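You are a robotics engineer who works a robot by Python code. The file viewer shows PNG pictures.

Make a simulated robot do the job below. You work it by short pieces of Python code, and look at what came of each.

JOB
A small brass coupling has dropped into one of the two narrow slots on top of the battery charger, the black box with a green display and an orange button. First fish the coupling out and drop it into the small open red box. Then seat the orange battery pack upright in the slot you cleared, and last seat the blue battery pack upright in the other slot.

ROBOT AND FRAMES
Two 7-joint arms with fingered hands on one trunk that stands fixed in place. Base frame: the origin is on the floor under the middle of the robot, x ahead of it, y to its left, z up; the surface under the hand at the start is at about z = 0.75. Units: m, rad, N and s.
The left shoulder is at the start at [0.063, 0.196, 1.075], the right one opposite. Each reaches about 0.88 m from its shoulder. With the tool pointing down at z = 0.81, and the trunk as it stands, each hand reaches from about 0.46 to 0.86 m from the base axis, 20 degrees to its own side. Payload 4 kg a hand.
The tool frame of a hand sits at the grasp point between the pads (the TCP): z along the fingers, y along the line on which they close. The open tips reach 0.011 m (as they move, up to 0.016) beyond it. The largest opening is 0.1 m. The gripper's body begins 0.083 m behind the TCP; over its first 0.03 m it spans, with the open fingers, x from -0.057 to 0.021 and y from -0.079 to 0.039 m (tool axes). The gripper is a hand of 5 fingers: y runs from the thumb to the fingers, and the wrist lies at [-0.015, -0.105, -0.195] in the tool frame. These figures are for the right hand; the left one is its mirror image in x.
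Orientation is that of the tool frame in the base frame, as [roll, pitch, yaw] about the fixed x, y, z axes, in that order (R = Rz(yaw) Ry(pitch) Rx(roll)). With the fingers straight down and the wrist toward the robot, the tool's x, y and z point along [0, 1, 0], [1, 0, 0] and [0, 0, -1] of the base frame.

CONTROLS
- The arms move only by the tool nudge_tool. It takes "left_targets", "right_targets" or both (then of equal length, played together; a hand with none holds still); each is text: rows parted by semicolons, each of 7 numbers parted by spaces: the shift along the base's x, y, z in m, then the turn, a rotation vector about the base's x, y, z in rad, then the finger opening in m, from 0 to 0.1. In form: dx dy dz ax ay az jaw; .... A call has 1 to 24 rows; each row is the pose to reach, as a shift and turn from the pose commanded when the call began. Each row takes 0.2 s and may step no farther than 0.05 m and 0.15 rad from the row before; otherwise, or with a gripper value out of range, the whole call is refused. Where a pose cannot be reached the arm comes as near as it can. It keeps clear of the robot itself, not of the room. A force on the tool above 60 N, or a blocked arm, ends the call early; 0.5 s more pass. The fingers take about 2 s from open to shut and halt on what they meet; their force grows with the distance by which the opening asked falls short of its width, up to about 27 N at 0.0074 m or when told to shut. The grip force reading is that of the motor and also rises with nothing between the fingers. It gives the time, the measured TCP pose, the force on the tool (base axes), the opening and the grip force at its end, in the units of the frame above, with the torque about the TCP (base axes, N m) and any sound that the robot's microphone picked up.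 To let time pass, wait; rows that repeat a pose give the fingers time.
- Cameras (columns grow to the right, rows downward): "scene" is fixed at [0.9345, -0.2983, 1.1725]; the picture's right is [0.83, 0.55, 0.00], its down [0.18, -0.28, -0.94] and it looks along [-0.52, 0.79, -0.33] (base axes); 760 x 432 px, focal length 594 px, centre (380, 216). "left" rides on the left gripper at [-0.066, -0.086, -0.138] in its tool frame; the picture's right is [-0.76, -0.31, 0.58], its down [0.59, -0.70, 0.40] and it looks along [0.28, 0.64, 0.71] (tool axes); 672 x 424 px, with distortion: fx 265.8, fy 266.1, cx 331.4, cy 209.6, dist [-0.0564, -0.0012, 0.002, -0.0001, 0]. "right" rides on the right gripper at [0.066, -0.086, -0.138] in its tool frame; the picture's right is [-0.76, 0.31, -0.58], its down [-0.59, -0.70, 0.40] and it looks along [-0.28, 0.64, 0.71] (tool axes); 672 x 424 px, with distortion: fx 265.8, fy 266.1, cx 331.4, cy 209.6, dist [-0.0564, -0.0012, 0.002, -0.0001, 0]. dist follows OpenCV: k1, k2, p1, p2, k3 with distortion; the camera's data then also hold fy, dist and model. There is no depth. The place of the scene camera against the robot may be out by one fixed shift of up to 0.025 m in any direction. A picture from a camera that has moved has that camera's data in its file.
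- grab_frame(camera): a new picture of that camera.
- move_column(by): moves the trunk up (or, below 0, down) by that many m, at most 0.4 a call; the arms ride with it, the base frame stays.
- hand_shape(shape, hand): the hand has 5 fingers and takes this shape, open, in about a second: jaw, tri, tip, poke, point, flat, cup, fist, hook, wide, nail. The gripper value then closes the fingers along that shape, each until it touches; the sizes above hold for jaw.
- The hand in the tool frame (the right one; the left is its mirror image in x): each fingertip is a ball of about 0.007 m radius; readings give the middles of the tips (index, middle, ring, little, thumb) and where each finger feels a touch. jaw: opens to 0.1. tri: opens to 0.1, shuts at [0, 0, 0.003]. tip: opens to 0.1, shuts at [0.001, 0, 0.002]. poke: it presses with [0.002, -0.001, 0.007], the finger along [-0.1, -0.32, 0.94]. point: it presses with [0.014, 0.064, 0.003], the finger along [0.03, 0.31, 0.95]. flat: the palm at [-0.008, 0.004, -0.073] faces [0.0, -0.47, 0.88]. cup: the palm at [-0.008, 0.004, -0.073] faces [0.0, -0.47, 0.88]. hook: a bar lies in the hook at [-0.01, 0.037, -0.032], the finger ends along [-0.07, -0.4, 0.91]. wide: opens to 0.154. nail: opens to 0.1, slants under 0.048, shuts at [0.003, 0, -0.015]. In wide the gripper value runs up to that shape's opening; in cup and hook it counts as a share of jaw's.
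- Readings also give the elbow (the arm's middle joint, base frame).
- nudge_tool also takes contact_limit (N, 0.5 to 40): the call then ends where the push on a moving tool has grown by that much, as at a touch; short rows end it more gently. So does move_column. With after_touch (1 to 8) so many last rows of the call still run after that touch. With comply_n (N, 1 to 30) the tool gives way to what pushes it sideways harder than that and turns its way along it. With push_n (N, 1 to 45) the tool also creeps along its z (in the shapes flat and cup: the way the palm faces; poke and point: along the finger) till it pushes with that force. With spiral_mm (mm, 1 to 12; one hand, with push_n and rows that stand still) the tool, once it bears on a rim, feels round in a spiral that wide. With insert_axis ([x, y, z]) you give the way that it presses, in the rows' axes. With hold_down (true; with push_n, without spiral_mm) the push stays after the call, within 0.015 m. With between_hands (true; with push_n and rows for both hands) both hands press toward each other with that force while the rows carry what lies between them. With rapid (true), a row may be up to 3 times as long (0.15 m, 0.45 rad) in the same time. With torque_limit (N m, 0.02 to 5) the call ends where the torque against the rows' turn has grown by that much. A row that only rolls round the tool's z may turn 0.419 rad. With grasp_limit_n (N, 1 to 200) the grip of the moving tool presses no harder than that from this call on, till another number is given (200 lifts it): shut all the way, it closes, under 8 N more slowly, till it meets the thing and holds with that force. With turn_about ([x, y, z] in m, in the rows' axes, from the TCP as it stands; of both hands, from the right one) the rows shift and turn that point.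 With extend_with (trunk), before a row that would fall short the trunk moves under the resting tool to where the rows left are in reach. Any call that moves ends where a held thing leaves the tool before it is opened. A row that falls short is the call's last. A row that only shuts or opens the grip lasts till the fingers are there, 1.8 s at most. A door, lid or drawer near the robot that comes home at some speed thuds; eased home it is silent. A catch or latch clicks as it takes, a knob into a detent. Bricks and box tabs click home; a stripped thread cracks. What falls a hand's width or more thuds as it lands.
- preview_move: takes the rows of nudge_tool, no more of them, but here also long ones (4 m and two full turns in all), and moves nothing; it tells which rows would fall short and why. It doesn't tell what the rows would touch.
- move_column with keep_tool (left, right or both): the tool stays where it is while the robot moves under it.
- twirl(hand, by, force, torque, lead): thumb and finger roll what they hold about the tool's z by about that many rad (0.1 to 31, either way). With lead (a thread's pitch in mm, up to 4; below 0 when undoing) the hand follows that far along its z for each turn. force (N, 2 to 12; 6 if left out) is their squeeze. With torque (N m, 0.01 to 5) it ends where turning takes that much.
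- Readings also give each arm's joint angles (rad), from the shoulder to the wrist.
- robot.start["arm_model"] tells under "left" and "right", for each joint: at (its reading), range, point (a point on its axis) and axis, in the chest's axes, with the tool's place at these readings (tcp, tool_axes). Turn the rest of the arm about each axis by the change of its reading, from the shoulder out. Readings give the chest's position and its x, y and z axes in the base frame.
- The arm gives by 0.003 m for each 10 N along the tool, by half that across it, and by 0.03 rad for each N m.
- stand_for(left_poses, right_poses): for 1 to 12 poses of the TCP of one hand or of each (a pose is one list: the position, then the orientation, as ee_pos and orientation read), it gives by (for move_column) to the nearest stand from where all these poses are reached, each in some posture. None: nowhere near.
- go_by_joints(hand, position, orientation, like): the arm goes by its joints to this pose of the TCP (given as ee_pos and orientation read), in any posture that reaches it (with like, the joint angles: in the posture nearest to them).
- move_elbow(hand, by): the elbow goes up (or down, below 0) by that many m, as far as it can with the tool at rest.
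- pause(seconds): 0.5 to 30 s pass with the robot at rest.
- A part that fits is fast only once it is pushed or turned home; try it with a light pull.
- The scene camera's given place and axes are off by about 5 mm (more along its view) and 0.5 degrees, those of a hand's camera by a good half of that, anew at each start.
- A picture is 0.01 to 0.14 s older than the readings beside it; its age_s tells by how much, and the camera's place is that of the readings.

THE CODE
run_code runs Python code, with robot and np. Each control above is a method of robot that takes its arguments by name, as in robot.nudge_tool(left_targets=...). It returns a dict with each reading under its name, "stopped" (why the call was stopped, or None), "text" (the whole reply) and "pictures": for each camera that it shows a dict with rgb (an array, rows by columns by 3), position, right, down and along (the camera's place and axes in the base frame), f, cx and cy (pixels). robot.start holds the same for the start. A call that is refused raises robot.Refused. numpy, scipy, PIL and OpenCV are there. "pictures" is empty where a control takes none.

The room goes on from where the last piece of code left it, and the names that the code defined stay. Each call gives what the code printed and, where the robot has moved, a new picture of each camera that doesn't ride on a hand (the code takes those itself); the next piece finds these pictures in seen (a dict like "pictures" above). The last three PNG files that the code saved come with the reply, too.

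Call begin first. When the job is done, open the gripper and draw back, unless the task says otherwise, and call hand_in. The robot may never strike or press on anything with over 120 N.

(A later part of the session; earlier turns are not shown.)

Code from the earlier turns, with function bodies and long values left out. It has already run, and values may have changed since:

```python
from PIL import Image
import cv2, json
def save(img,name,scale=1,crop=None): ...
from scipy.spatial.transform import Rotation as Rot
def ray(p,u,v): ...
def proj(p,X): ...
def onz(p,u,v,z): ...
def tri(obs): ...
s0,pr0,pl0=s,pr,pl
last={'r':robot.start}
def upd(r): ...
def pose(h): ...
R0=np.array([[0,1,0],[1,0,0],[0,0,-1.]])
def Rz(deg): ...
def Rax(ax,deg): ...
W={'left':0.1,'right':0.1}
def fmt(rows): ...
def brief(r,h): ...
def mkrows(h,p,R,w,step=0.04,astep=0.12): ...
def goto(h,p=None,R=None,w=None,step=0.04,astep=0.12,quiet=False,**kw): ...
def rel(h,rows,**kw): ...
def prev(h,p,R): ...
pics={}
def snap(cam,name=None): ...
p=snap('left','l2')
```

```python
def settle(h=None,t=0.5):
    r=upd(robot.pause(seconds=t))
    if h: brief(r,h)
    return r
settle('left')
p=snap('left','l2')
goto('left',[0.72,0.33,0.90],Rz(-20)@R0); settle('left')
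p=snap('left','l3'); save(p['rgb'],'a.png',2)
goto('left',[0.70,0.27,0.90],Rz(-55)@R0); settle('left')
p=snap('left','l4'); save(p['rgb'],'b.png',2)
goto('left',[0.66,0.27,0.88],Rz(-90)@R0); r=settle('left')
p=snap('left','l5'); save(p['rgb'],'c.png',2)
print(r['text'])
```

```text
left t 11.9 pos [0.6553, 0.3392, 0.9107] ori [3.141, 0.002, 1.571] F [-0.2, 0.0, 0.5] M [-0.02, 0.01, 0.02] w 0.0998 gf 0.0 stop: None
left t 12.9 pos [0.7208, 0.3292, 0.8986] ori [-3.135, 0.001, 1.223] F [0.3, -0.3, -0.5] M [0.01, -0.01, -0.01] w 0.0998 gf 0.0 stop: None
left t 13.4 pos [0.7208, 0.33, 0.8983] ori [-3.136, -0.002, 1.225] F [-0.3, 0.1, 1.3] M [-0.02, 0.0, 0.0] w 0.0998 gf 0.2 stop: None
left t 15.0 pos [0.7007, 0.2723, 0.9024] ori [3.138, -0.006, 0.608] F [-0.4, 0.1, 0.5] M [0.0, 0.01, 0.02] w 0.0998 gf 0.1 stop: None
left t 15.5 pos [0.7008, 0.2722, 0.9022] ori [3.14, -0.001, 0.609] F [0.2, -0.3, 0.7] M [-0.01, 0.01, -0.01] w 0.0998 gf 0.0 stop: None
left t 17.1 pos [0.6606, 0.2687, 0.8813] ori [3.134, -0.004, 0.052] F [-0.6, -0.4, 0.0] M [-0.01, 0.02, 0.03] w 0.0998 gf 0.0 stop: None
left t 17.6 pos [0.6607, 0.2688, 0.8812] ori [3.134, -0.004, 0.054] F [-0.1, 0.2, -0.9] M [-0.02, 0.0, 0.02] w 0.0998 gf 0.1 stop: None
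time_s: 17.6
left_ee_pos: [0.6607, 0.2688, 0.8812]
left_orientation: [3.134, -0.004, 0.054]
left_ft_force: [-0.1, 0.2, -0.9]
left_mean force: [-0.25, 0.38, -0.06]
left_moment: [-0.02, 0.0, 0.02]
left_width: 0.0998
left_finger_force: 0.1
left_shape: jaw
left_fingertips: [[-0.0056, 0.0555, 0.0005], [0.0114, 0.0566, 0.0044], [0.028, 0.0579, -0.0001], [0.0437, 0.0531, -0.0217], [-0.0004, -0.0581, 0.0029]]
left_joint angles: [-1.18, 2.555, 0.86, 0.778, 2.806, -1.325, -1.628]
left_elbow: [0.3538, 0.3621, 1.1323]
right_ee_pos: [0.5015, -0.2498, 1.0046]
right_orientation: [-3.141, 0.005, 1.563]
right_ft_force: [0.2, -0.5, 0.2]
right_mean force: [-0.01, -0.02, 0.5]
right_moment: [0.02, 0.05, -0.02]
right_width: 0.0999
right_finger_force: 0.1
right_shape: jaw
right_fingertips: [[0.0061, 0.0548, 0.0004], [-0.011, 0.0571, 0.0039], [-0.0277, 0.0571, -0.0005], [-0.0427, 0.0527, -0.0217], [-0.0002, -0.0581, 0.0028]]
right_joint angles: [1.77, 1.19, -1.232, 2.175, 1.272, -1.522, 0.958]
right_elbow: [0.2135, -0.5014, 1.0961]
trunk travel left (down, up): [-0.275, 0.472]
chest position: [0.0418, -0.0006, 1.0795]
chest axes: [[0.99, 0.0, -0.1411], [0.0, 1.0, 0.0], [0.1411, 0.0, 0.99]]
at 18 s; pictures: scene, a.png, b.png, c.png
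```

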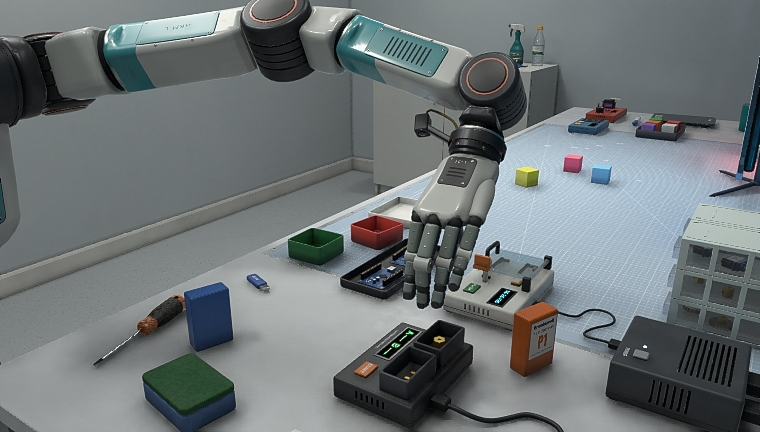

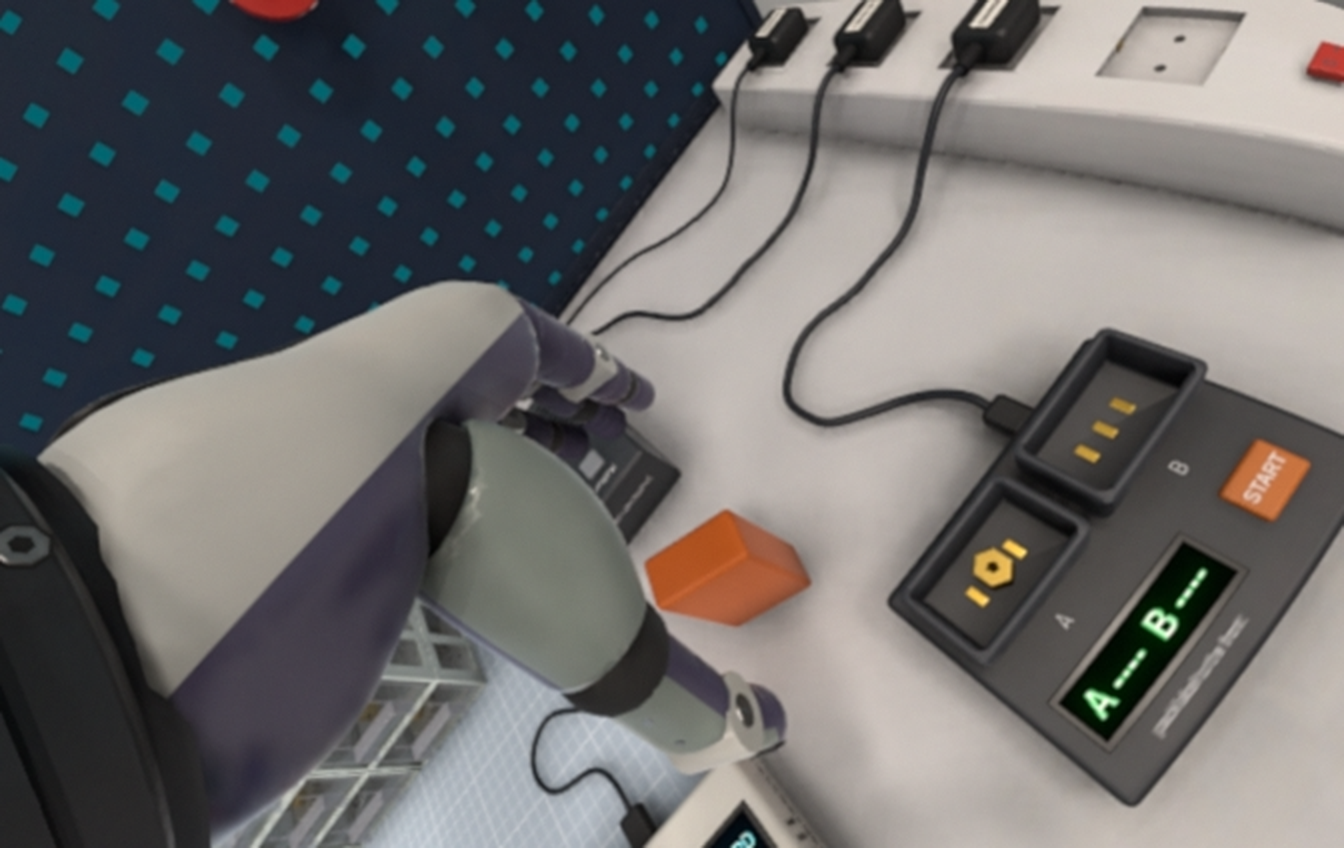

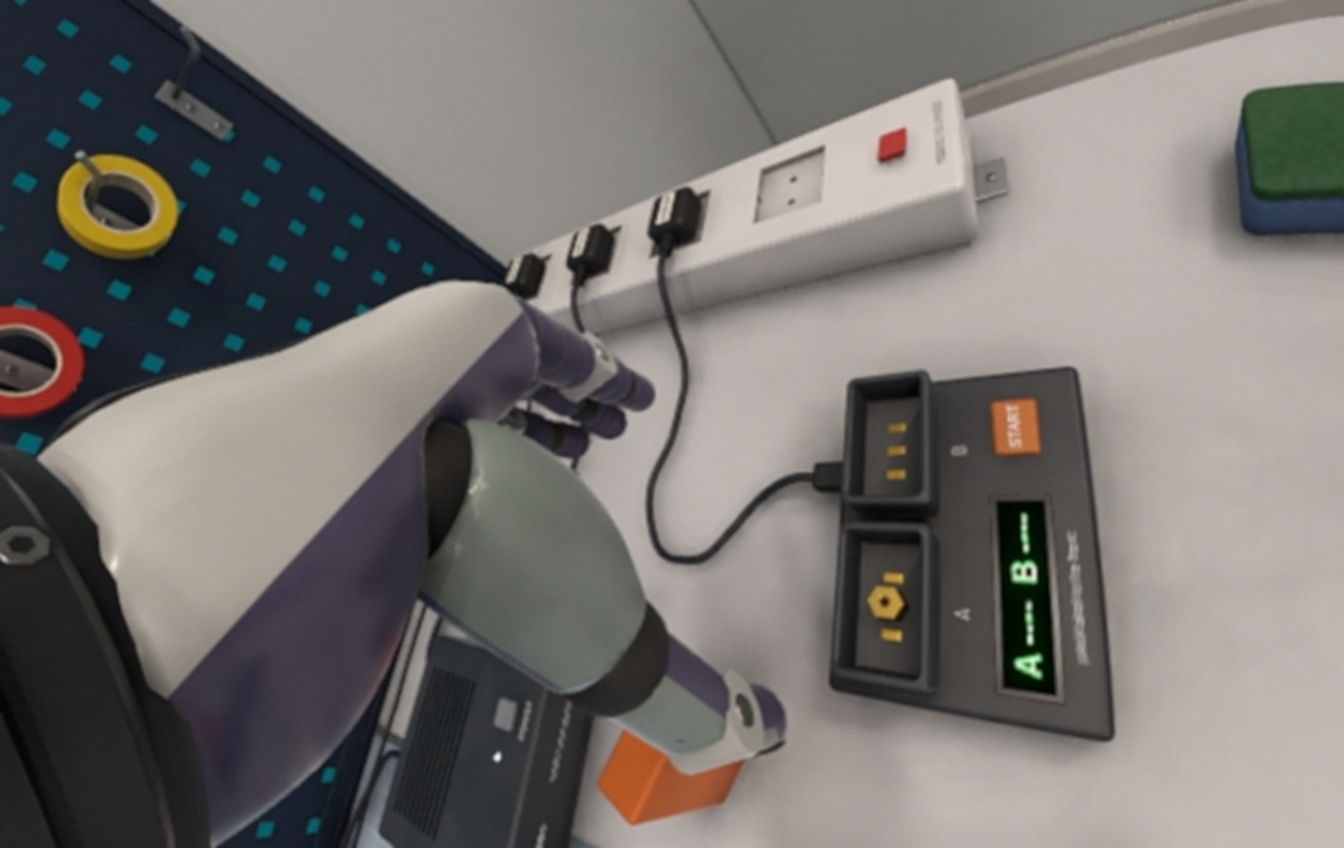

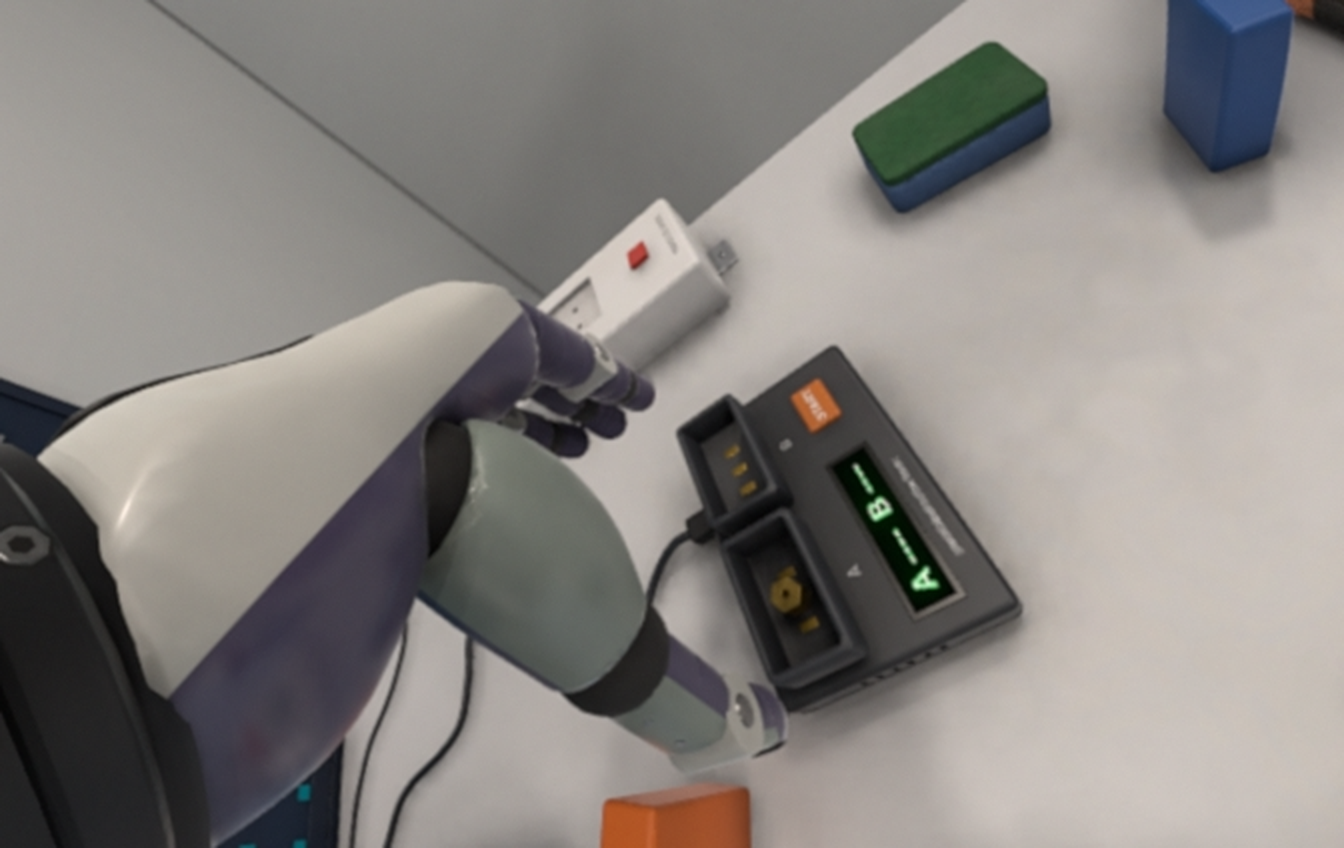

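```python
def sheet(names,X,half=0.05,size=440,cols=3,marks=None,fn='a.png',lines=None,P=None):
    P=P or pics
    ims=[]
    for n in names:
        p=P[n]; c=proj(p,X)[0]; dist=np.dot(np.array(X)-p['position'],p['along']); hp=half*p['f']/dist
        sc=size/(2*hp)
        M=np.array([[sc,0,size/2-sc*c[0]],[0,sc,size/2-sc*c[1]]])
        im=cv2.warpAffine(np.asarray(p['rgb']).astype(np.uint8),M,(size,size),flags=cv2.INTER_CUBIC)
        im=(255*(im/255.)**0.7).astype(np.uint8).copy()
        if marks is not None:
            for q in proj(p,marks):
                q=M@np.r_[q,1]; cv2.circle(im,(int(round(q[0])),int(round(q[1]))),2,(255,0,0),-1)
        if lines is not None:
            for L in lines:
                L=np.array(L); pts=np.concatenate([np.linspace(L[i],L[i+1],8) for i in range(len(L)-1)])
                q=(np.c_[proj(p,pts),np.ones(len(pts))]@M.T)
                cv2.polylines(im,[np.round(q*16).astype(np.int32)],False,(0,255,255),1,cv2.LINE_AA,4)
        cv2.putText(im,n,(5,20),0,0.7,(255,255,0),2)
        ims.append(im)
    while len(ims)%cols: ims.append(np.zeros_like(ims[0]))
    out=np.vstack([np.hstack(ims[i:i+cols]) for i in range(0,len(ims),cols)])
    Image.fromarray(out).save(fn)
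# rough picks (2x picture coords)
rough={
 'r0':dict(cpl=(103,333),b1=(189,399),b2=(205,405),b3=(221,420),btn=(154,475),a3=(122,355)),
 'r1':dict(cpl=(182,302),b1=(297,395),b2=(318,409),b3=(341,424),btn=(258,503),a3=(206,334)),
 'r2':dict(cpl=(444,232),b1=(498,333),b2=(509,350),b3=(520,368),btn=(434,400)),
 'r3':dict(cpl=(382,467),b1=(476,580),b2=(495,601),b3=(514,622),btn=(416,719),a3=(396,498),a1=(355,455)),
 'l2':dict(cpl=(917,496),b1=(1040,430),b2=(1065,413),b3=(1089,397),btn=(1183,492),a3=(946,491),a1=(901,519)),
 'l3':dict(cpl=(993,567),b1=(1087,454),b2=(1105,430),b3=(1122,406),btn=(1265,479),a3=(1015,549),a1=(978,596)),
 'l4':dict(cpl=(886,602),b1=(896,475),b2=(896,451),b3=(897,428),btn=(1016,426),a3=(893,578),a1=(891,635)),
 'l5':dict(cpl=(787,593),b1=(748,488),b2=(740,469),b3=(733,452),btn=(816,404),a1=(810,625)),
 'l1':dict(cpl=(795,294),btn=(933,271)),
 'l0':dict(btn=(923,140)),
}
rough['r0']['b2']=(205,410)
def refine(p,u,v,kind):
    im=np.asarray(p['rgb']).astype(float)
    up=cv2.resize(im,None,fx=4,fy=4,interpolation=cv2.INTER_CUBIC)
    yy,xx=np.mgrid[:up.shape[0],:up.shape[1]]
    xx=(xx+0.5)/4-0.5; yy=(yy+0.5)/4-0.5
    for it in range(3):
        rad={'btn':30,'cpl':2.6}.get(kind,5.5)
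        m=(xx-u)**2+(yy-v)**2<rad**2
        if kind=='btn':
            s_=up[...,0]-up[...,2]; mk=((s_>0.5*np.percentile(s_[m],97))&m).astype(np.uint8)
            cs,_=cv2.findContours(mk,cv2.RETR_EXTERNAL,cv2.CHAIN_APPROX_NONE); c=cv2.convexHull(np.vstack([c for c in cs if len(c)>20])); M=cv2.moments(c)
            u=(M['m10']/M['m00']+0.5)/4-0.5; v=(M['m01']/M['m00']+0.5)/4-0.5; continue
        if kind=='cpl':
            s_=-up[...,0][m]; w=np.clip(s_-np.percentile(s_,50),0,None)
        else:
            s_=(up[...,0]-up[...,2])[m]; w=np.clip(s_-0.4*s_.max(),0,None)
        u=(w*xx[m]).sum()/w.sum(); v=(w*yy[m]).sum()/w.sum()
    return u,v
obs={}
for n,d in rough.items():
    for k,(u,v) in d.items():
        u,v=u/2-0.25,v/2-0.25
        uu,vv=refine(pics[n],u,v,k)
        if np.hypot(uu-u,vv-v)>1.2: print('moved',n,k,uu-u,vv-v)
        else: obs.setdefault(k,{})[n]=(uu,vv)
for k in obs:
    for c in 'lr':
        o=[(pics[n],*uv) for n,uv in obs[k].items() if n[0]==c]
        if len(o)>1: print(k,c,tri(o))
sheet(['r1','r3','l2','l3','l4','l5'],[0.665,0.272,0.795],0.045)
```

```text
cpl l (array([0.6617, 0.2757, 0.7985]), [0.0018, 0.0011, 0.0016, 0.0026, 0.0017])
cpl r (array([0.6644, 0.278 , 0.8003]), [0.0005, 0.0004, 0.0007, 0.0004])
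b1 l (array([0.6632, 0.2127, 0.7794]), [0.0008, 0.0013, 0.0013, 0.002])
b1 r (array([0.6639, 0.2184, 0.789 ]), [0.0007, 0.001, 0.0007, 0.0003])
b2 l (array([0.6632, 0.2004, 0.7797]), [0.0008, 0.0013, 0.0012, 0.002])
b2 r (array([0.664 , 0.2065, 0.7889]), [0.0006, 0.0009, 0.0006, 0.0003])
b3 l (array([0.6633, 0.188 , 0.7799]), [0.0007, 0.0012, 0.0012, 0.0021])
b3 r (array([0.6639, 0.1947, 0.7889]), [0.0008, 0.0009, 0.0008, 0.0002])
btn l (array([0.6108, 0.1947, 0.7865]), [0.0022, 0.0009, 0.0014, 0.0025, 0.0009, 0.0014])
btn r (array([0.6146, 0.198 , 0.7854]), [0.0005, 0.0004, 0.0003, 0.0002])
a3 l (array([0.6632, 0.2623, 0.7762]), [0.0009, 0.001, 0.0015])
a3 r (array([0.6643, 0.266 , 0.7874]), [0.0002, 0.0005, 0.0002])
a1 l (array([0.6633, 0.2876, 0.7772]), [0.0008, 0.0013, 0.0014, 0.0017])
at 18 s; pictures: a.png
```

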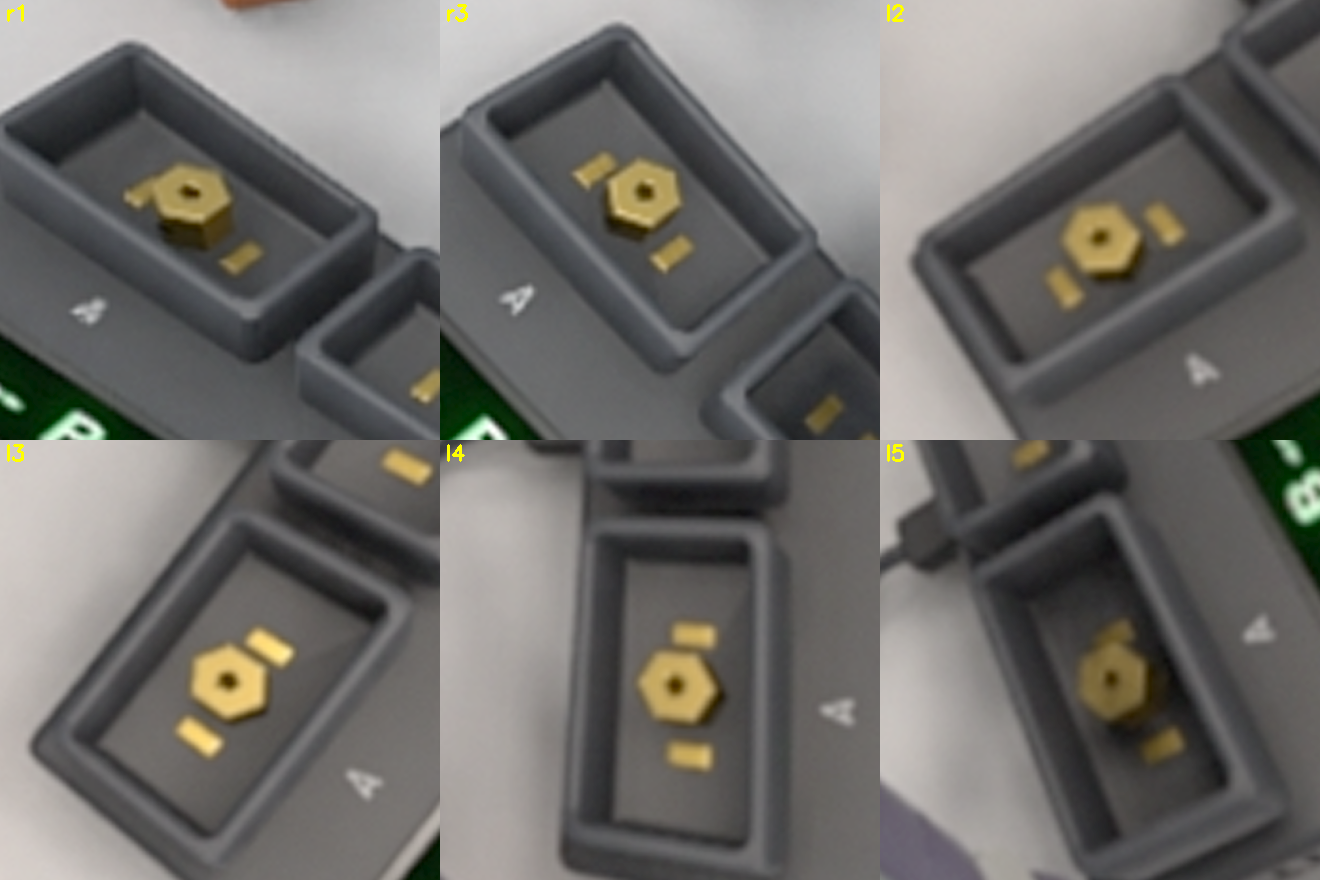

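```python
from scipy.optimize import least_squares
extra={
 'screw':dict(r0=(398,625),l1=(1161,130),l4=(992,177),l5=(724,258)),
 'sw':dict(r0=(450,557),l1=(1105,48),l4=(892,145),l5=(637,255)),
 'h1':dict(r0=(483,479),r1=(652,497),r3=(814,738),l1=(1019,43),l2=(1277,79),l3=(1160,68),l4=(792,201)),
 'h2':dict(r0=(505,493),r1=(676,516),r3=(837,763),l1=(1041,24),l2=(1307,55),l3=(1180,39),l4=(794,180)),
 'led':dict(r0=(217,96),r1=(307,12),r2=(597,86),r3=(541,144),l0=(645,166),l1=(616,255),l4=(497,757)),
}
def refine2(p,u,v,sign,rad=2.5,ch=None):
    im=np.asarray(p['rgb']).astype(float)
    g=im.mean(2) if ch is None else im[...,0]-im[...,1]
    up=cv2.resize(g,None,fx=4,fy=4,interpolation=cv2.INTER_CUBIC)
    yy,xx=np.mgrid[:up.shape[0],:up.shape[1]]; xx=(xx+0.5)/4-0.5; yy=(yy+0.5)/4-0.5
    for it in range(3):
        m=(xx-u)**2+(yy-v)**2<rad**2
        s_=sign*up[m]; w=np.clip(s_-(s_.max()+s_.min())/2,0,None)
        u=(w*xx[m]).sum()/w.sum(); v=(w*yy[m]).sum()/w.sum()
    return u,v
for k,d in extra.items():
    if k=='screw': continue
    for n,(u,v) in d.items():
        u,v=u/2-0.25,v/2-0.25
        uu,vv=refine2(pics[n],u,v,1,14,1) if k=='sw' else refine2(pics[n],u,v,1 if k=='led' else -1)
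        if np.hypot(uu-u,vv-v)>1.2: print('moved',n,k,uu-u,vv-v)
        else: obs.setdefault(k,{})[n]=(uu,vv)
obs['cpl']['s0']=refine2(pics['s0'],438.9,338.9,-1,2)
obs['btn']['s0']=refine(pics['s0'],366,369,'btn')
obs['led']['s0']=refine2(pics['s0'],645,346,1)
print(obs['cpl']['s0'],obs['btn']['s0'],obs['led']['s0'])
def corr(p,c):
    q=dict(p); Rc=np.stack([p['right'],p['down'],p['along']],1)
    q['position']=np.array(p['position'])+Rc@c[:3]
    Rn=Rc@Rot.from_rotvec(c[3:]).as_matrix()
    q['right'],q['down'],q['along']=Rn[:,0],Rn[:,1],Rn[:,2]
    return q
def BA(obs,perview=0.0005):
    keys=[k for k in obs if len(obs[k])>1]
    views=sorted({n for k in keys for n in obs[k] if n[0]!='s'})
    X0=np.array([tri([(pics[n],*uv) for n,uv in obs[k].items()])[0] for k in keys])
    ci={'l':0,'r':1,'s':2}
    def f(x):
        C=x[:18].reshape(3,6); V=x[18:18+6*len(views)].reshape(-1,6); X=x[18+6*len(views):].reshape(-1,3)
        P={n:corr(pics[n],C[ci[n[0]]]+V[i]) for i,n in enumerate(views)}; P['s0']=corr(pics['s0'],C[2])
        res=[]
        for k,Xk in zip(keys,X):
            for n,uv in obs[k].items(): res+=list((proj(P[n],Xk)[0]-uv)/0.3)
        res+=list((C[:2]/np.array([.003]*3+[.005]*3)).ravel())+list(C[2]/np.array([.015]*3+[.008]*3))
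        res+=list((V/np.array([perview*0.4]*3+[perview]*3)).ravel())
        return np.array(res)
    sol=least_squares(f,np.r_[np.zeros(18+6*len(views)),X0.ravel()],loss='soft_l1',x_scale=0.001)
    x=sol.x; C=x[:18].reshape(3,6); X=x[18+6*len(views):].reshape(-1,3)
    cov=np.linalg.inv(sol.jac.T@sol.jac); sd=np.sqrt(np.diag(cov))
    print('rms',np.sqrt(np.mean(sol.fun**2)),'max',np.abs(sol.fun).max()); print(C); print(sd[:18].reshape(3,6))
    for k,Xk,s_ in zip(keys,X,sd[18+6*len(views):].reshape(-1,3)): print(k,Xk,s_)
    return C,dict(zip(keys,X))
C,XP=BA(obs)
```

```text
(np.float64(438.9475556078532), np.float64(338.9174471653139)) (365.43146013448603, 368.73372958693557) (np.float64(644.6121937502118), np.float64(346.2965102875285))
rms 0.9152908324159195 max 8.534750671258104
[[-0.0016 -0.0004  0.0054  0.0038  0.0066  0.0037]
 [ 0.0008  0.0031 -0.002   0.0015  0.003  -0.0011]
 [ 0.0178 -0.0029  0.0122 -0.0002  0.0022 -0.0012]]
[[0.0017 0.0012 0.0021 0.0013 0.0015 0.0014]
 [0.0017 0.0013 0.0021 0.0018 0.0015 0.0014]
 [0.0057 0.0056 0.0035 0.0072 0.0079 0.0033]]
cpl [0.663  0.2751 0.8002] [0.0003 0.0003 0.0029]
b1 [0.6626 0.2155 0.7881] [0.0003 0.0004 0.0029]
b2 [0.6626 0.2036 0.7881] [0.0003 0.0004 0.0029]
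b3 [0.6626 0.1917 0.7882] [0.0003 0.0004 0.0029]
btn [0.6128 0.1946 0.7856] [0.0003 0.0004 0.0029]
a3 [0.6629 0.2632 0.7872] [0.0004 0.0003 0.0029]
a1 [0.6631 0.287  0.7865] [0.0004 0.0003 0.003 ]
sw [0.6603 0.0154 0.8054] [0.0005 0.0007 0.0029]
h1 [0.7281 0.0263 0.7971] [0.0005 0.0007 0.0029]
h2 [0.7282 0.0052 0.797 ] [0.0006 0.0007 0.0029]
led [0.8707 0.3866 0.8037] [0.001  0.0007 0.003 ]
at 18 s; pictures: none, as the robot has not moved
```

```python
ci={'l':0,'r':1,'s':2}
def cp(p): return corr(p,C[ci[p['cam'][0]]])
PC={n:cp(p) for n,p in pics.items()}
def tipsworld(h,r=None):
    r=r or last['r']; p=np.array(r[h+'_ee_pos']); R=Rot.from_euler('xyz',r[h+'_orientation']).as_matrix()
    return p+np.array(r[h+'_fingertips'])@R.T
def drawtips(p,T,sc,col=(255,0,0),im=None):
    if im is None: im=cv2.resize(np.asarray(p['rgb']).astype(np.uint8),None,fx=sc,fy=sc,interpolation=cv2.INTER_CUBIC)
    for t in T:
        d=t-p['position']; d/=np.linalg.norm(d); a=np.cross(d,[0,0,1]);a/=np.linalg.norm(a);b=np.cross(d,a)
        th=np.linspace(0,6.283,40); q=proj(p,t+0.007*(np.outer(np.cos(th),a)+np.outer(np.sin(th),b)))
        cv2.polylines(im,[np.round(((q+0.5)*sc-0.5)*16).astype(np.int32)],True,col,1,cv2.LINE_AA,4)
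    return im
T=tipsworld('left')
im=drawtips(pics['l5'],T,5,(255,0,0)); im=drawtips(PC['l5'],T,5,(0,255,0),im)
a=im[850:1950,1300:2050]
p=pics['r3']; Tr=p['tcp']+np.array(last['r']['right_fingertips'])@p['R'].T
im=drawtips(p,Tr,5,(255,0,0)); im=drawtips(PC['r3'],Tr,5,(0,255,0),im)
b=im[850:1950,1300:2050]
Image.fromarray(np.hstack([a,b])).save('a.png')
def rect(cx,cy,z,hx,hy,yaw=0):
    return (np.array([[hx,hy,0],[-hx,hy,0],[-hx,-hy,0],[hx,-hy,0],[hx,hy,0]])@Rz(yaw).T+[cx,cy,z])
Ls=[rect(0.663,0.275,0.808,0.0135,0.027),rect(0.663,0.275,0.808,0.0175,0.031),rect(0.663,0.275,0.786,0.0135,0.027)]
sheet(['r1','r3','l2','l3','l4','l5','r2','l1','s0'],[0.663,0.275,0.797],0.045,lines=Ls,P=PC,fn='b.png')
```

```text
at 18 s; pictures: a.png, b.png
```

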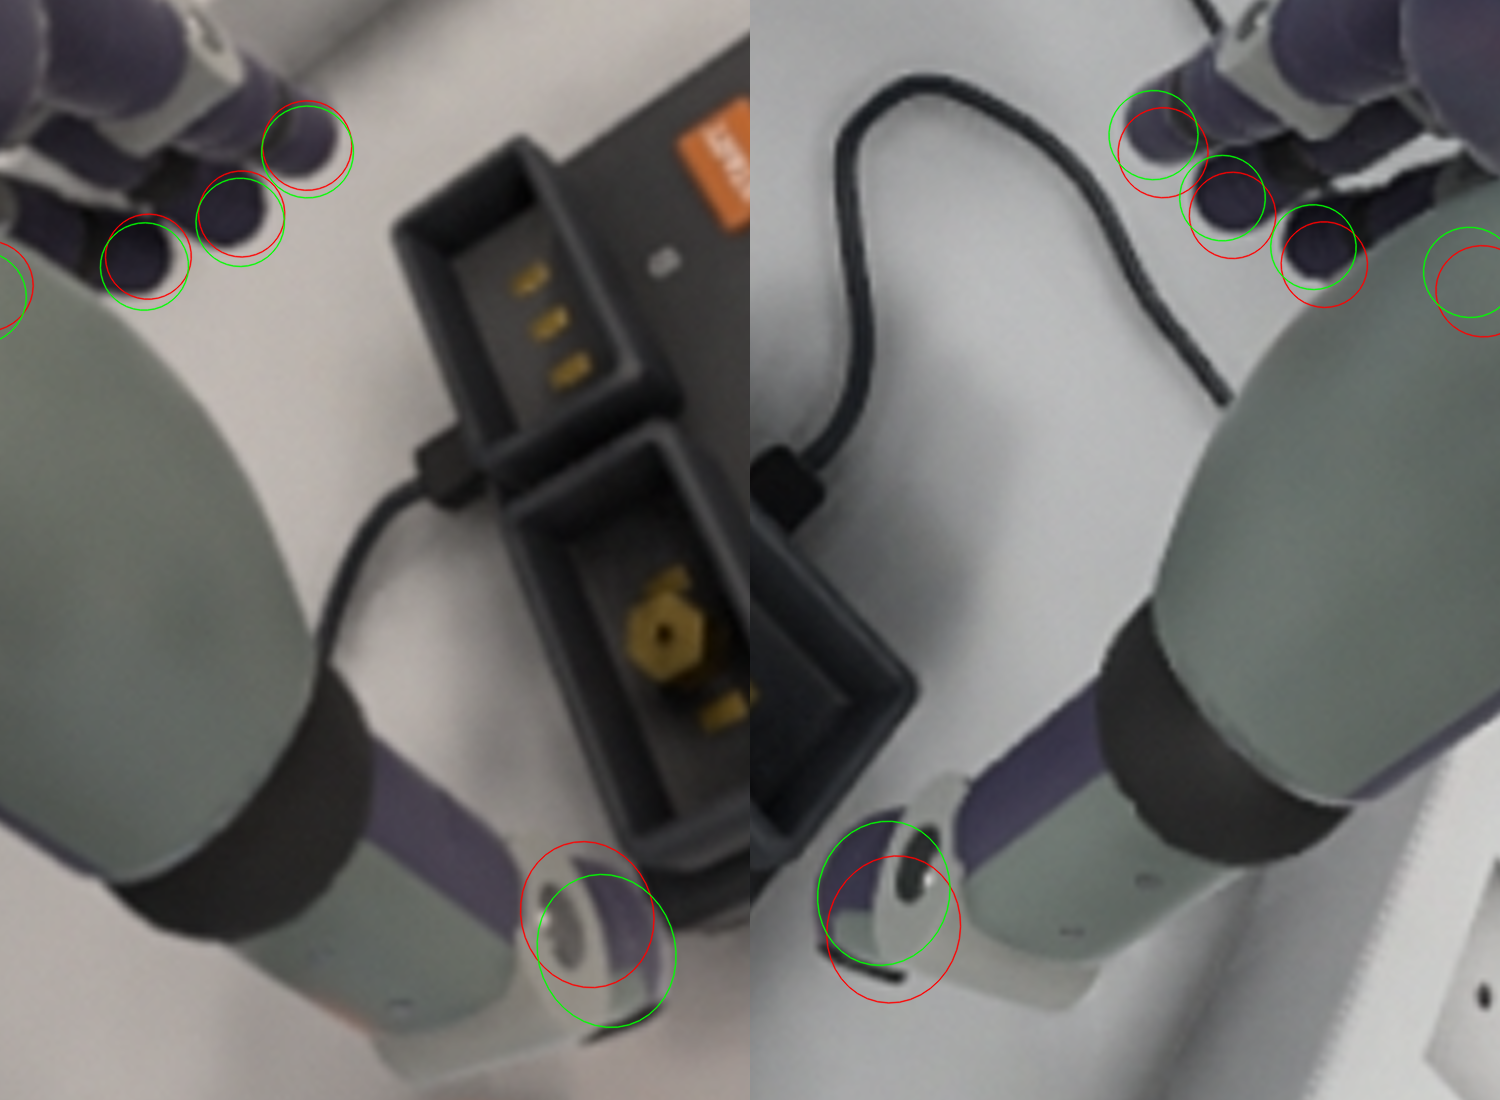

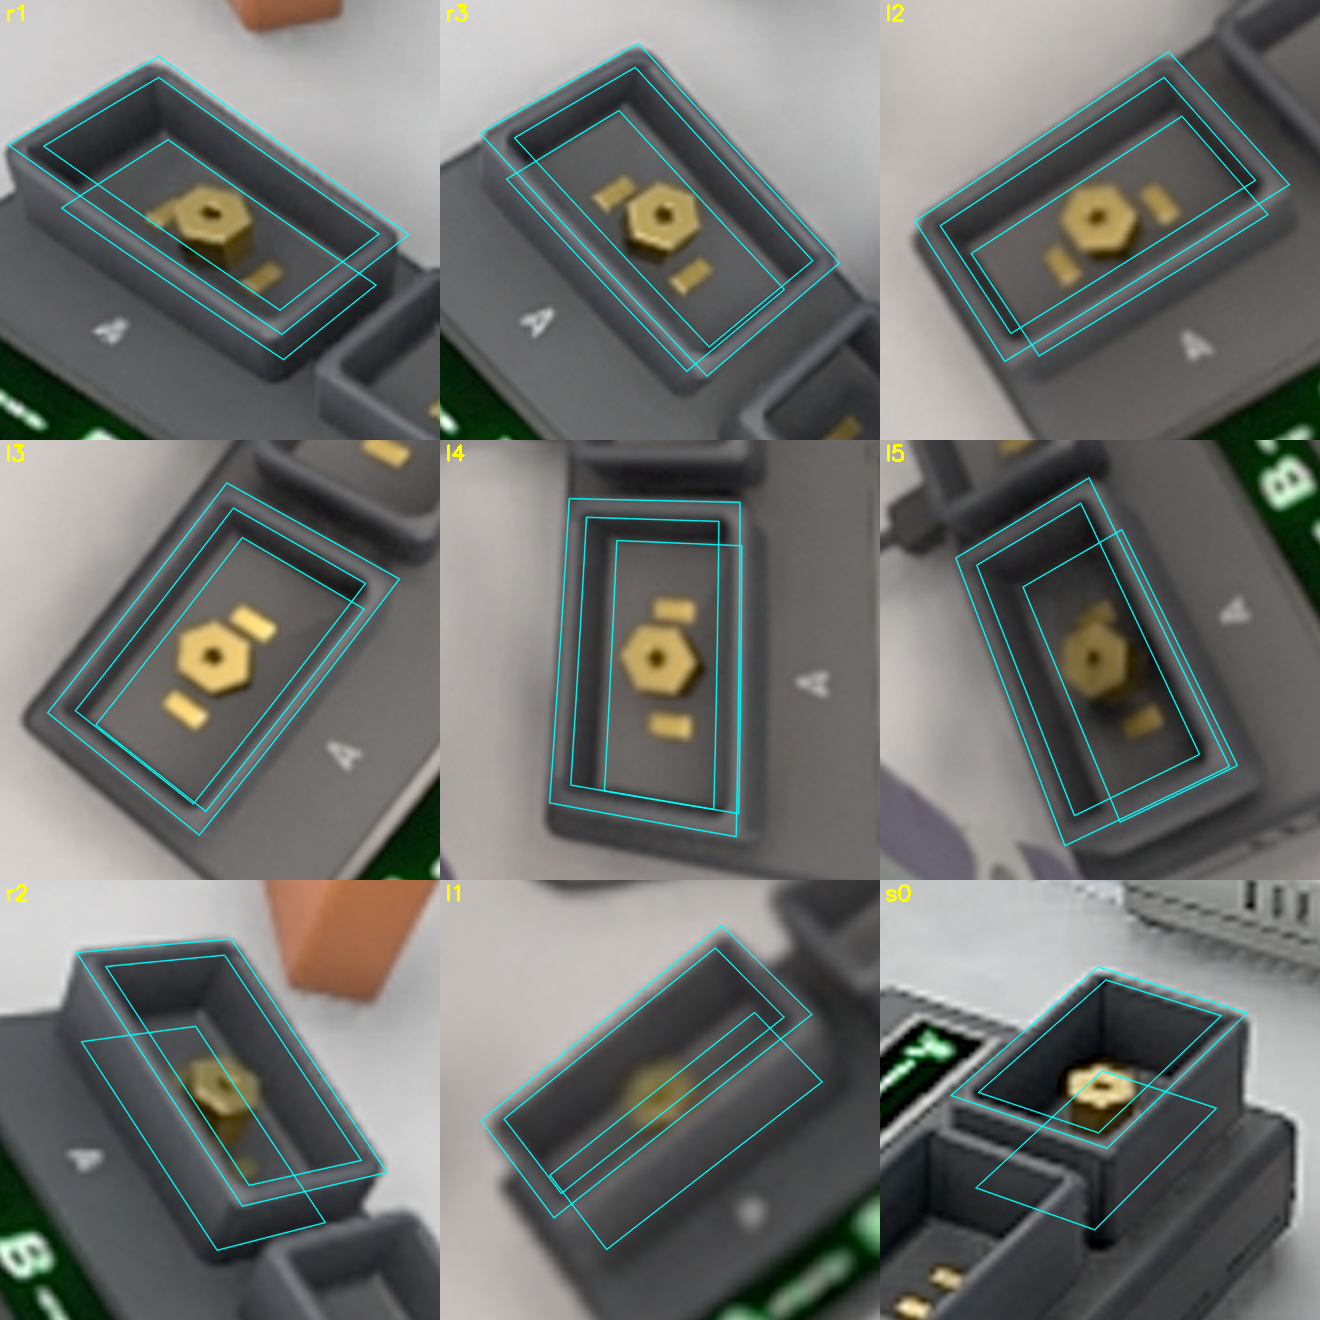

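```python
AM=robot.start['arm_model']
def chest():
    r=last['r']; return np.array(r['chest position']),np.array(r['chest axes']).T
def fk(h,q,ch=None):
    m=AM[h]; cp_,cR=ch or chest()
    R=np.eye(3); t=np.zeros(3); pts=[]
    for i in range(7):
        a=np.array(m['axis'][i]); a/=np.linalg.norm(a); p=np.array(m['point'][i])
        pts.append(cp_+cR@(R@p+t))
        Ri=Rot.from_rotvec(a*(q[i]-m['at'][i])).as_matrix()
        t=t+R@(p-Ri@p); R=R@Ri
    return cp_+cR@(R@np.array(m['tcp'])+t), cR@R@np.array(m['tool_axes']).T, np.array(pts)
q=last['r']['left_joint angles']; p_,R_,pts=fk('left',q); print(p_,pose('left')[0],Rot.from_matrix(R_).as_euler('xyz'),pts[3])
def iks(h,p,R,n=25,ch=None,seed=0,q0s=None):
    rg=np.array(AM[h]['range']); rng=np.random.default_rng(seed); out=[]
    mid=rg.mean(1); half=(rg[:,1]-rg[:,0])/2
    for k in range(n):
        q0=rng.uniform(rg[:,0],rg[:,1]) if q0s is None else np.clip(q0s[k],rg[:,0]+1e-3,rg[:,1]-1e-3)
        def f(q):
            a,b,_=fk(h,q,ch); return np.r_[(a-p)*100,Rot.from_matrix(b@R.T).as_rotvec()*30,0.3*((q-mid)/half)**3]
        s_=least_squares(f,q0,bounds=(rg[:,0],rg[:,1]),max_nfev=60)
        if np.abs(s_.fun[:6]).max()<0.1 and not any(np.abs(s_.x-o).max()<0.15 for o in out): out.append(s_.x)
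    for q in out: print(q.round(2),'margin',np.minimum(q-rg[:,0],rg[:,1]-q).min().round(2),'elbow',fk(h,q,ch)[2][3].round(3))
    return out
import time; t0=time.time()
print('slot A yaw-90'); sA=iks('left',np.array([0.663,0.275,0.80]),Rz(-90)@R0,12)
print('slot A yaw0'); iks('left',np.array([0.663,0.275,0.85]),R0,8)
print('slot B yaw-90'); iks('left',np.array([0.663,0.204,0.85]),Rz(-90)@R0,8)
print(time.time()-t0)
```

```text
[0.6601 0.2692 0.8819] [0.6607 0.2688 0.8812] [ 3.1354 -0.0025  0.0564] [0.3554 0.3661 1.1316]
slot A yaw-90
[ 1.56  0.57 -1.49  0.59 -0.99  1.47  1.52] margin 0.54 elbow [0.363 0.356 1.032]
[ 1.65  0.01  1.83  0.59 -1.22 -1.75 -2.17] margin 0.26 elbow [0.403 0.23  1.049]
[ 1.45  0.55 -1.11  0.59  1.82 -1.56 -1.58] margin 0.44 elbow [0.361 0.35  1.01 ]
slot A yaw0
[ 2.19 -0.34  2.41  1.59 -1.31 -0.69 -1.44] margin 0.06 elbow [0.364 0.099 1.21 ]
[-0.92  2.39  0.68  1.59 -1.77  0.59 -2.16] margin 0.18 elbow [0.302 0.417 1.185]
[ 1.7   0.94 -1.65  1.59 -2.03  0.99 -2.34] margin 0.66 elbow [0.287 0.455 1.072]
slot B yaw-90
[ 1.64  0.58 -1.52  0.83 -0.99  1.39  1.75] margin 0.61 elbow [0.364 0.359 1.057]
[ 1.85 -0.17  2.06  0.83 -1.45 -1.7  -2.18] margin 0.23 elbow [0.403 0.163 1.109]
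3.074951410293579
at 18 s; pictures: none, as the robot has not moved
```

```python
goto('left',[0.62,0.30,1.0],None)
print(last['r']['left_joint angles'])
Rg=Rz(-90)@R0
def eul(R): return [float(x) for x in Rot.from_matrix(R).as_euler('xyz')]
sols=iks('left',np.array([0.62,0.30,1.02]),Rg,2,q0s=[[1.45,0.55,-1.11,0.8,1.82,-1.56,-1.58],[1.56,0.57,-1.49,0.8,-0.99,1.47,1.52]])
```

```text
left t 18.9 pos [0.6213, 0.3003, 0.9988] ori [3.134, -0.006, 0.054] F [-0.2, 0.1, 0.4] M [0.0, 0.01, -0.01] w 0.0998 gf 0.0 stop: None
[-0.935, 2.402, 0.965, 0.937, 2.655, -1.487, -1.452]
[ 1.89  0.74 -1.37  0.85  2.11 -1.76 -1.3 ] margin 0.25 elbow [0.331 0.407 1.12 ]
[ 2.02  0.75 -1.68  0.85 -0.82  1.68  1.78] margin 0.33 elbow [0.325 0.408 1.145]
at 19 s; pictures: scene
```

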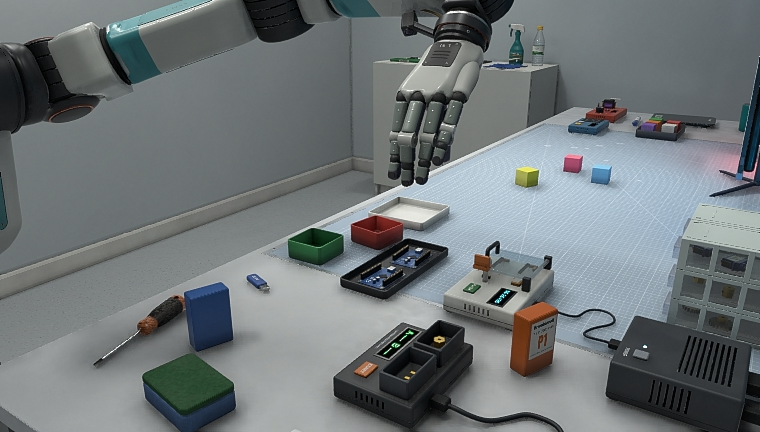

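```python
try:
    r=upd(robot.go_by_joints(hand='left',position=[0.62,0.30,1.02],orientation=eul(Rg),like=[float(x) for x in sols[0]]))
    print(r['text'])
except robot.Refused as e: print('refused',e)
```

```text
time_s: 25.0
left_ee_pos: [0.6192, 0.3016, 1.021]
left_orientation: [3.14, 0.002, 0.003]
left_ft_force: [0.6, -0.6, -0.1]
left_moment: [-0.02, -0.01, 0.0]
left_width: 0.0998
left_finger_force: 0.0
left_shape: jaw
left_fingertips: [[-0.0056, 0.0555, 0.0005], [0.0114, 0.0566, 0.0044], [0.028, 0.0579, -0.0001], [0.0424, 0.0541, -0.0207], [-0.0004, -0.0581, 0.0029]]
left_joint angles: [1.826, 0.737, -1.227, 0.859, 2.018, -1.803, -1.267]
left_elbow: [0.3363, 0.4044, 1.1097]
right_ee_pos: [0.5017, -0.2498, 1.0046]
right_orientation: [-3.141, 0.005, 1.563]
right_ft_force: [0.1, 0.3, 0.3]
right_moment: [0.0, -0.02, 0.02]
right_width: 0.0999
right_finger_force: 0.1
right_shape: jaw
right_fingertips: [[0.0061, 0.0548, 0.0004], [-0.011, 0.0571, 0.0039], [-0.0277, 0.0571, -0.0005], [-0.0427, 0.0527, -0.0217], [-0.0002, -0.0581, 0.0028]]
right_joint angles: [1.831, 1.192, -1.271, 2.171, 1.295, -1.522, 0.96]
right_elbow: [0.2164, -0.5054, 1.098]
trunk travel left (down, up): [-0.268, 0.479]
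chest position: [0.0445, -0.0002, 1.0728]
chest axes: [[0.989, 0.0002, -0.1478], [-0.0002, 1.0, 0.0], [0.1478, 0.0, 0.989]]
at 25 s; pictures: scene
```

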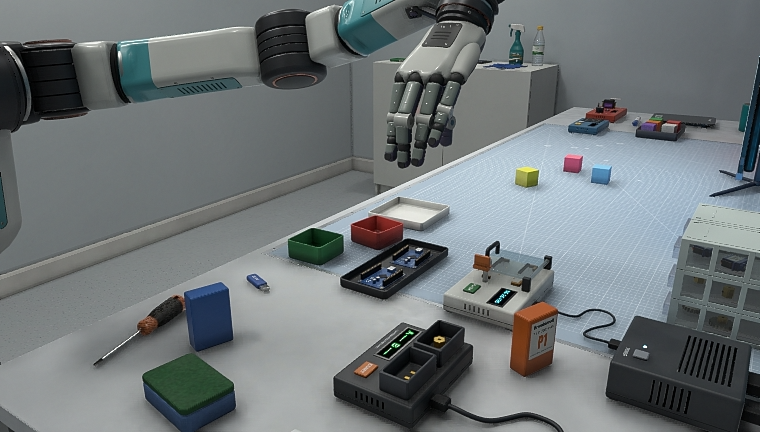

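```python
r=upd(robot.hand_shape(shape='tip',hand='left')); print(r['left_fingertips'],r['left_width'])
goto('left',[0.66,0.275,0.90],Rg,w=0.1)
for w in (0.04,0.022):
    r=rel('left',[[0,0,0,0,0,0,w]]); r=settle(); print(w,r['left_fingertips'],r['left_width'],r['left_joint angles'])
p=snap('left','l6'); save(p['rgb'],'a.png',2)
ps=snap('scene'); save(ps['rgb'],'b.png',4,(330,150,560,400))
```

```text
[[-0.0011, 0.0548, -0.0005], [0.0083, -0.0104, -0.0295], [0.025, -0.0161, -0.0358], [0.0343, -0.0143, -0.0425], [-0.0004, -0.0581, 0.0029]] 0.0998
left t 27.2 pos [0.6594, 0.2738, 0.8993] ori [-3.141, -0.001, -0.004] F [-0.5, 0.0, -0.4] M [0.01, -0.02, 0.01] w 0.0998 gf 0.0 stop: None
left t 29.3 pos [0.6599, 0.2737, 0.899] ori [-3.141, -0.003, -0.004] F [-0.1, -0.1, -0.6] M [0.03, 0.01, -0.01] w 0.0328 gf 0.1 stop: None
0.04 [[0.0002, 0.0272, 0.0043], [0.009, -0.0114, -0.0323], [0.0233, -0.0174, -0.0414], [0.0324, -0.0164, -0.0485], [-0.0001, -0.0276, 0.0029]] 0.0323 [1.66, 0.632, -1.272, 0.737, 1.984, -1.632, -1.428]
left t 31.4 pos [0.6599, 0.2738, 0.899] ori [-3.141, -0.003, -0.004] F [-0.5, -0.1, 0.0] M [0.01, 0.0, 0.0] w 0.0236 gf 0.0 stop: None
0.022 [[0.0, 0.0174, 0.0024], [0.009, -0.0114, -0.0323], [0.0233, -0.0174, -0.0414], [0.0342, -0.0161, -0.049], [-0.0001, -0.0186, 0.0022]] 0.0253 [1.66, 0.632, -1.272, 0.737, 1.984, -1.632, -1.428]
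at 32 s; pictures: scene, a.png, b.png
```

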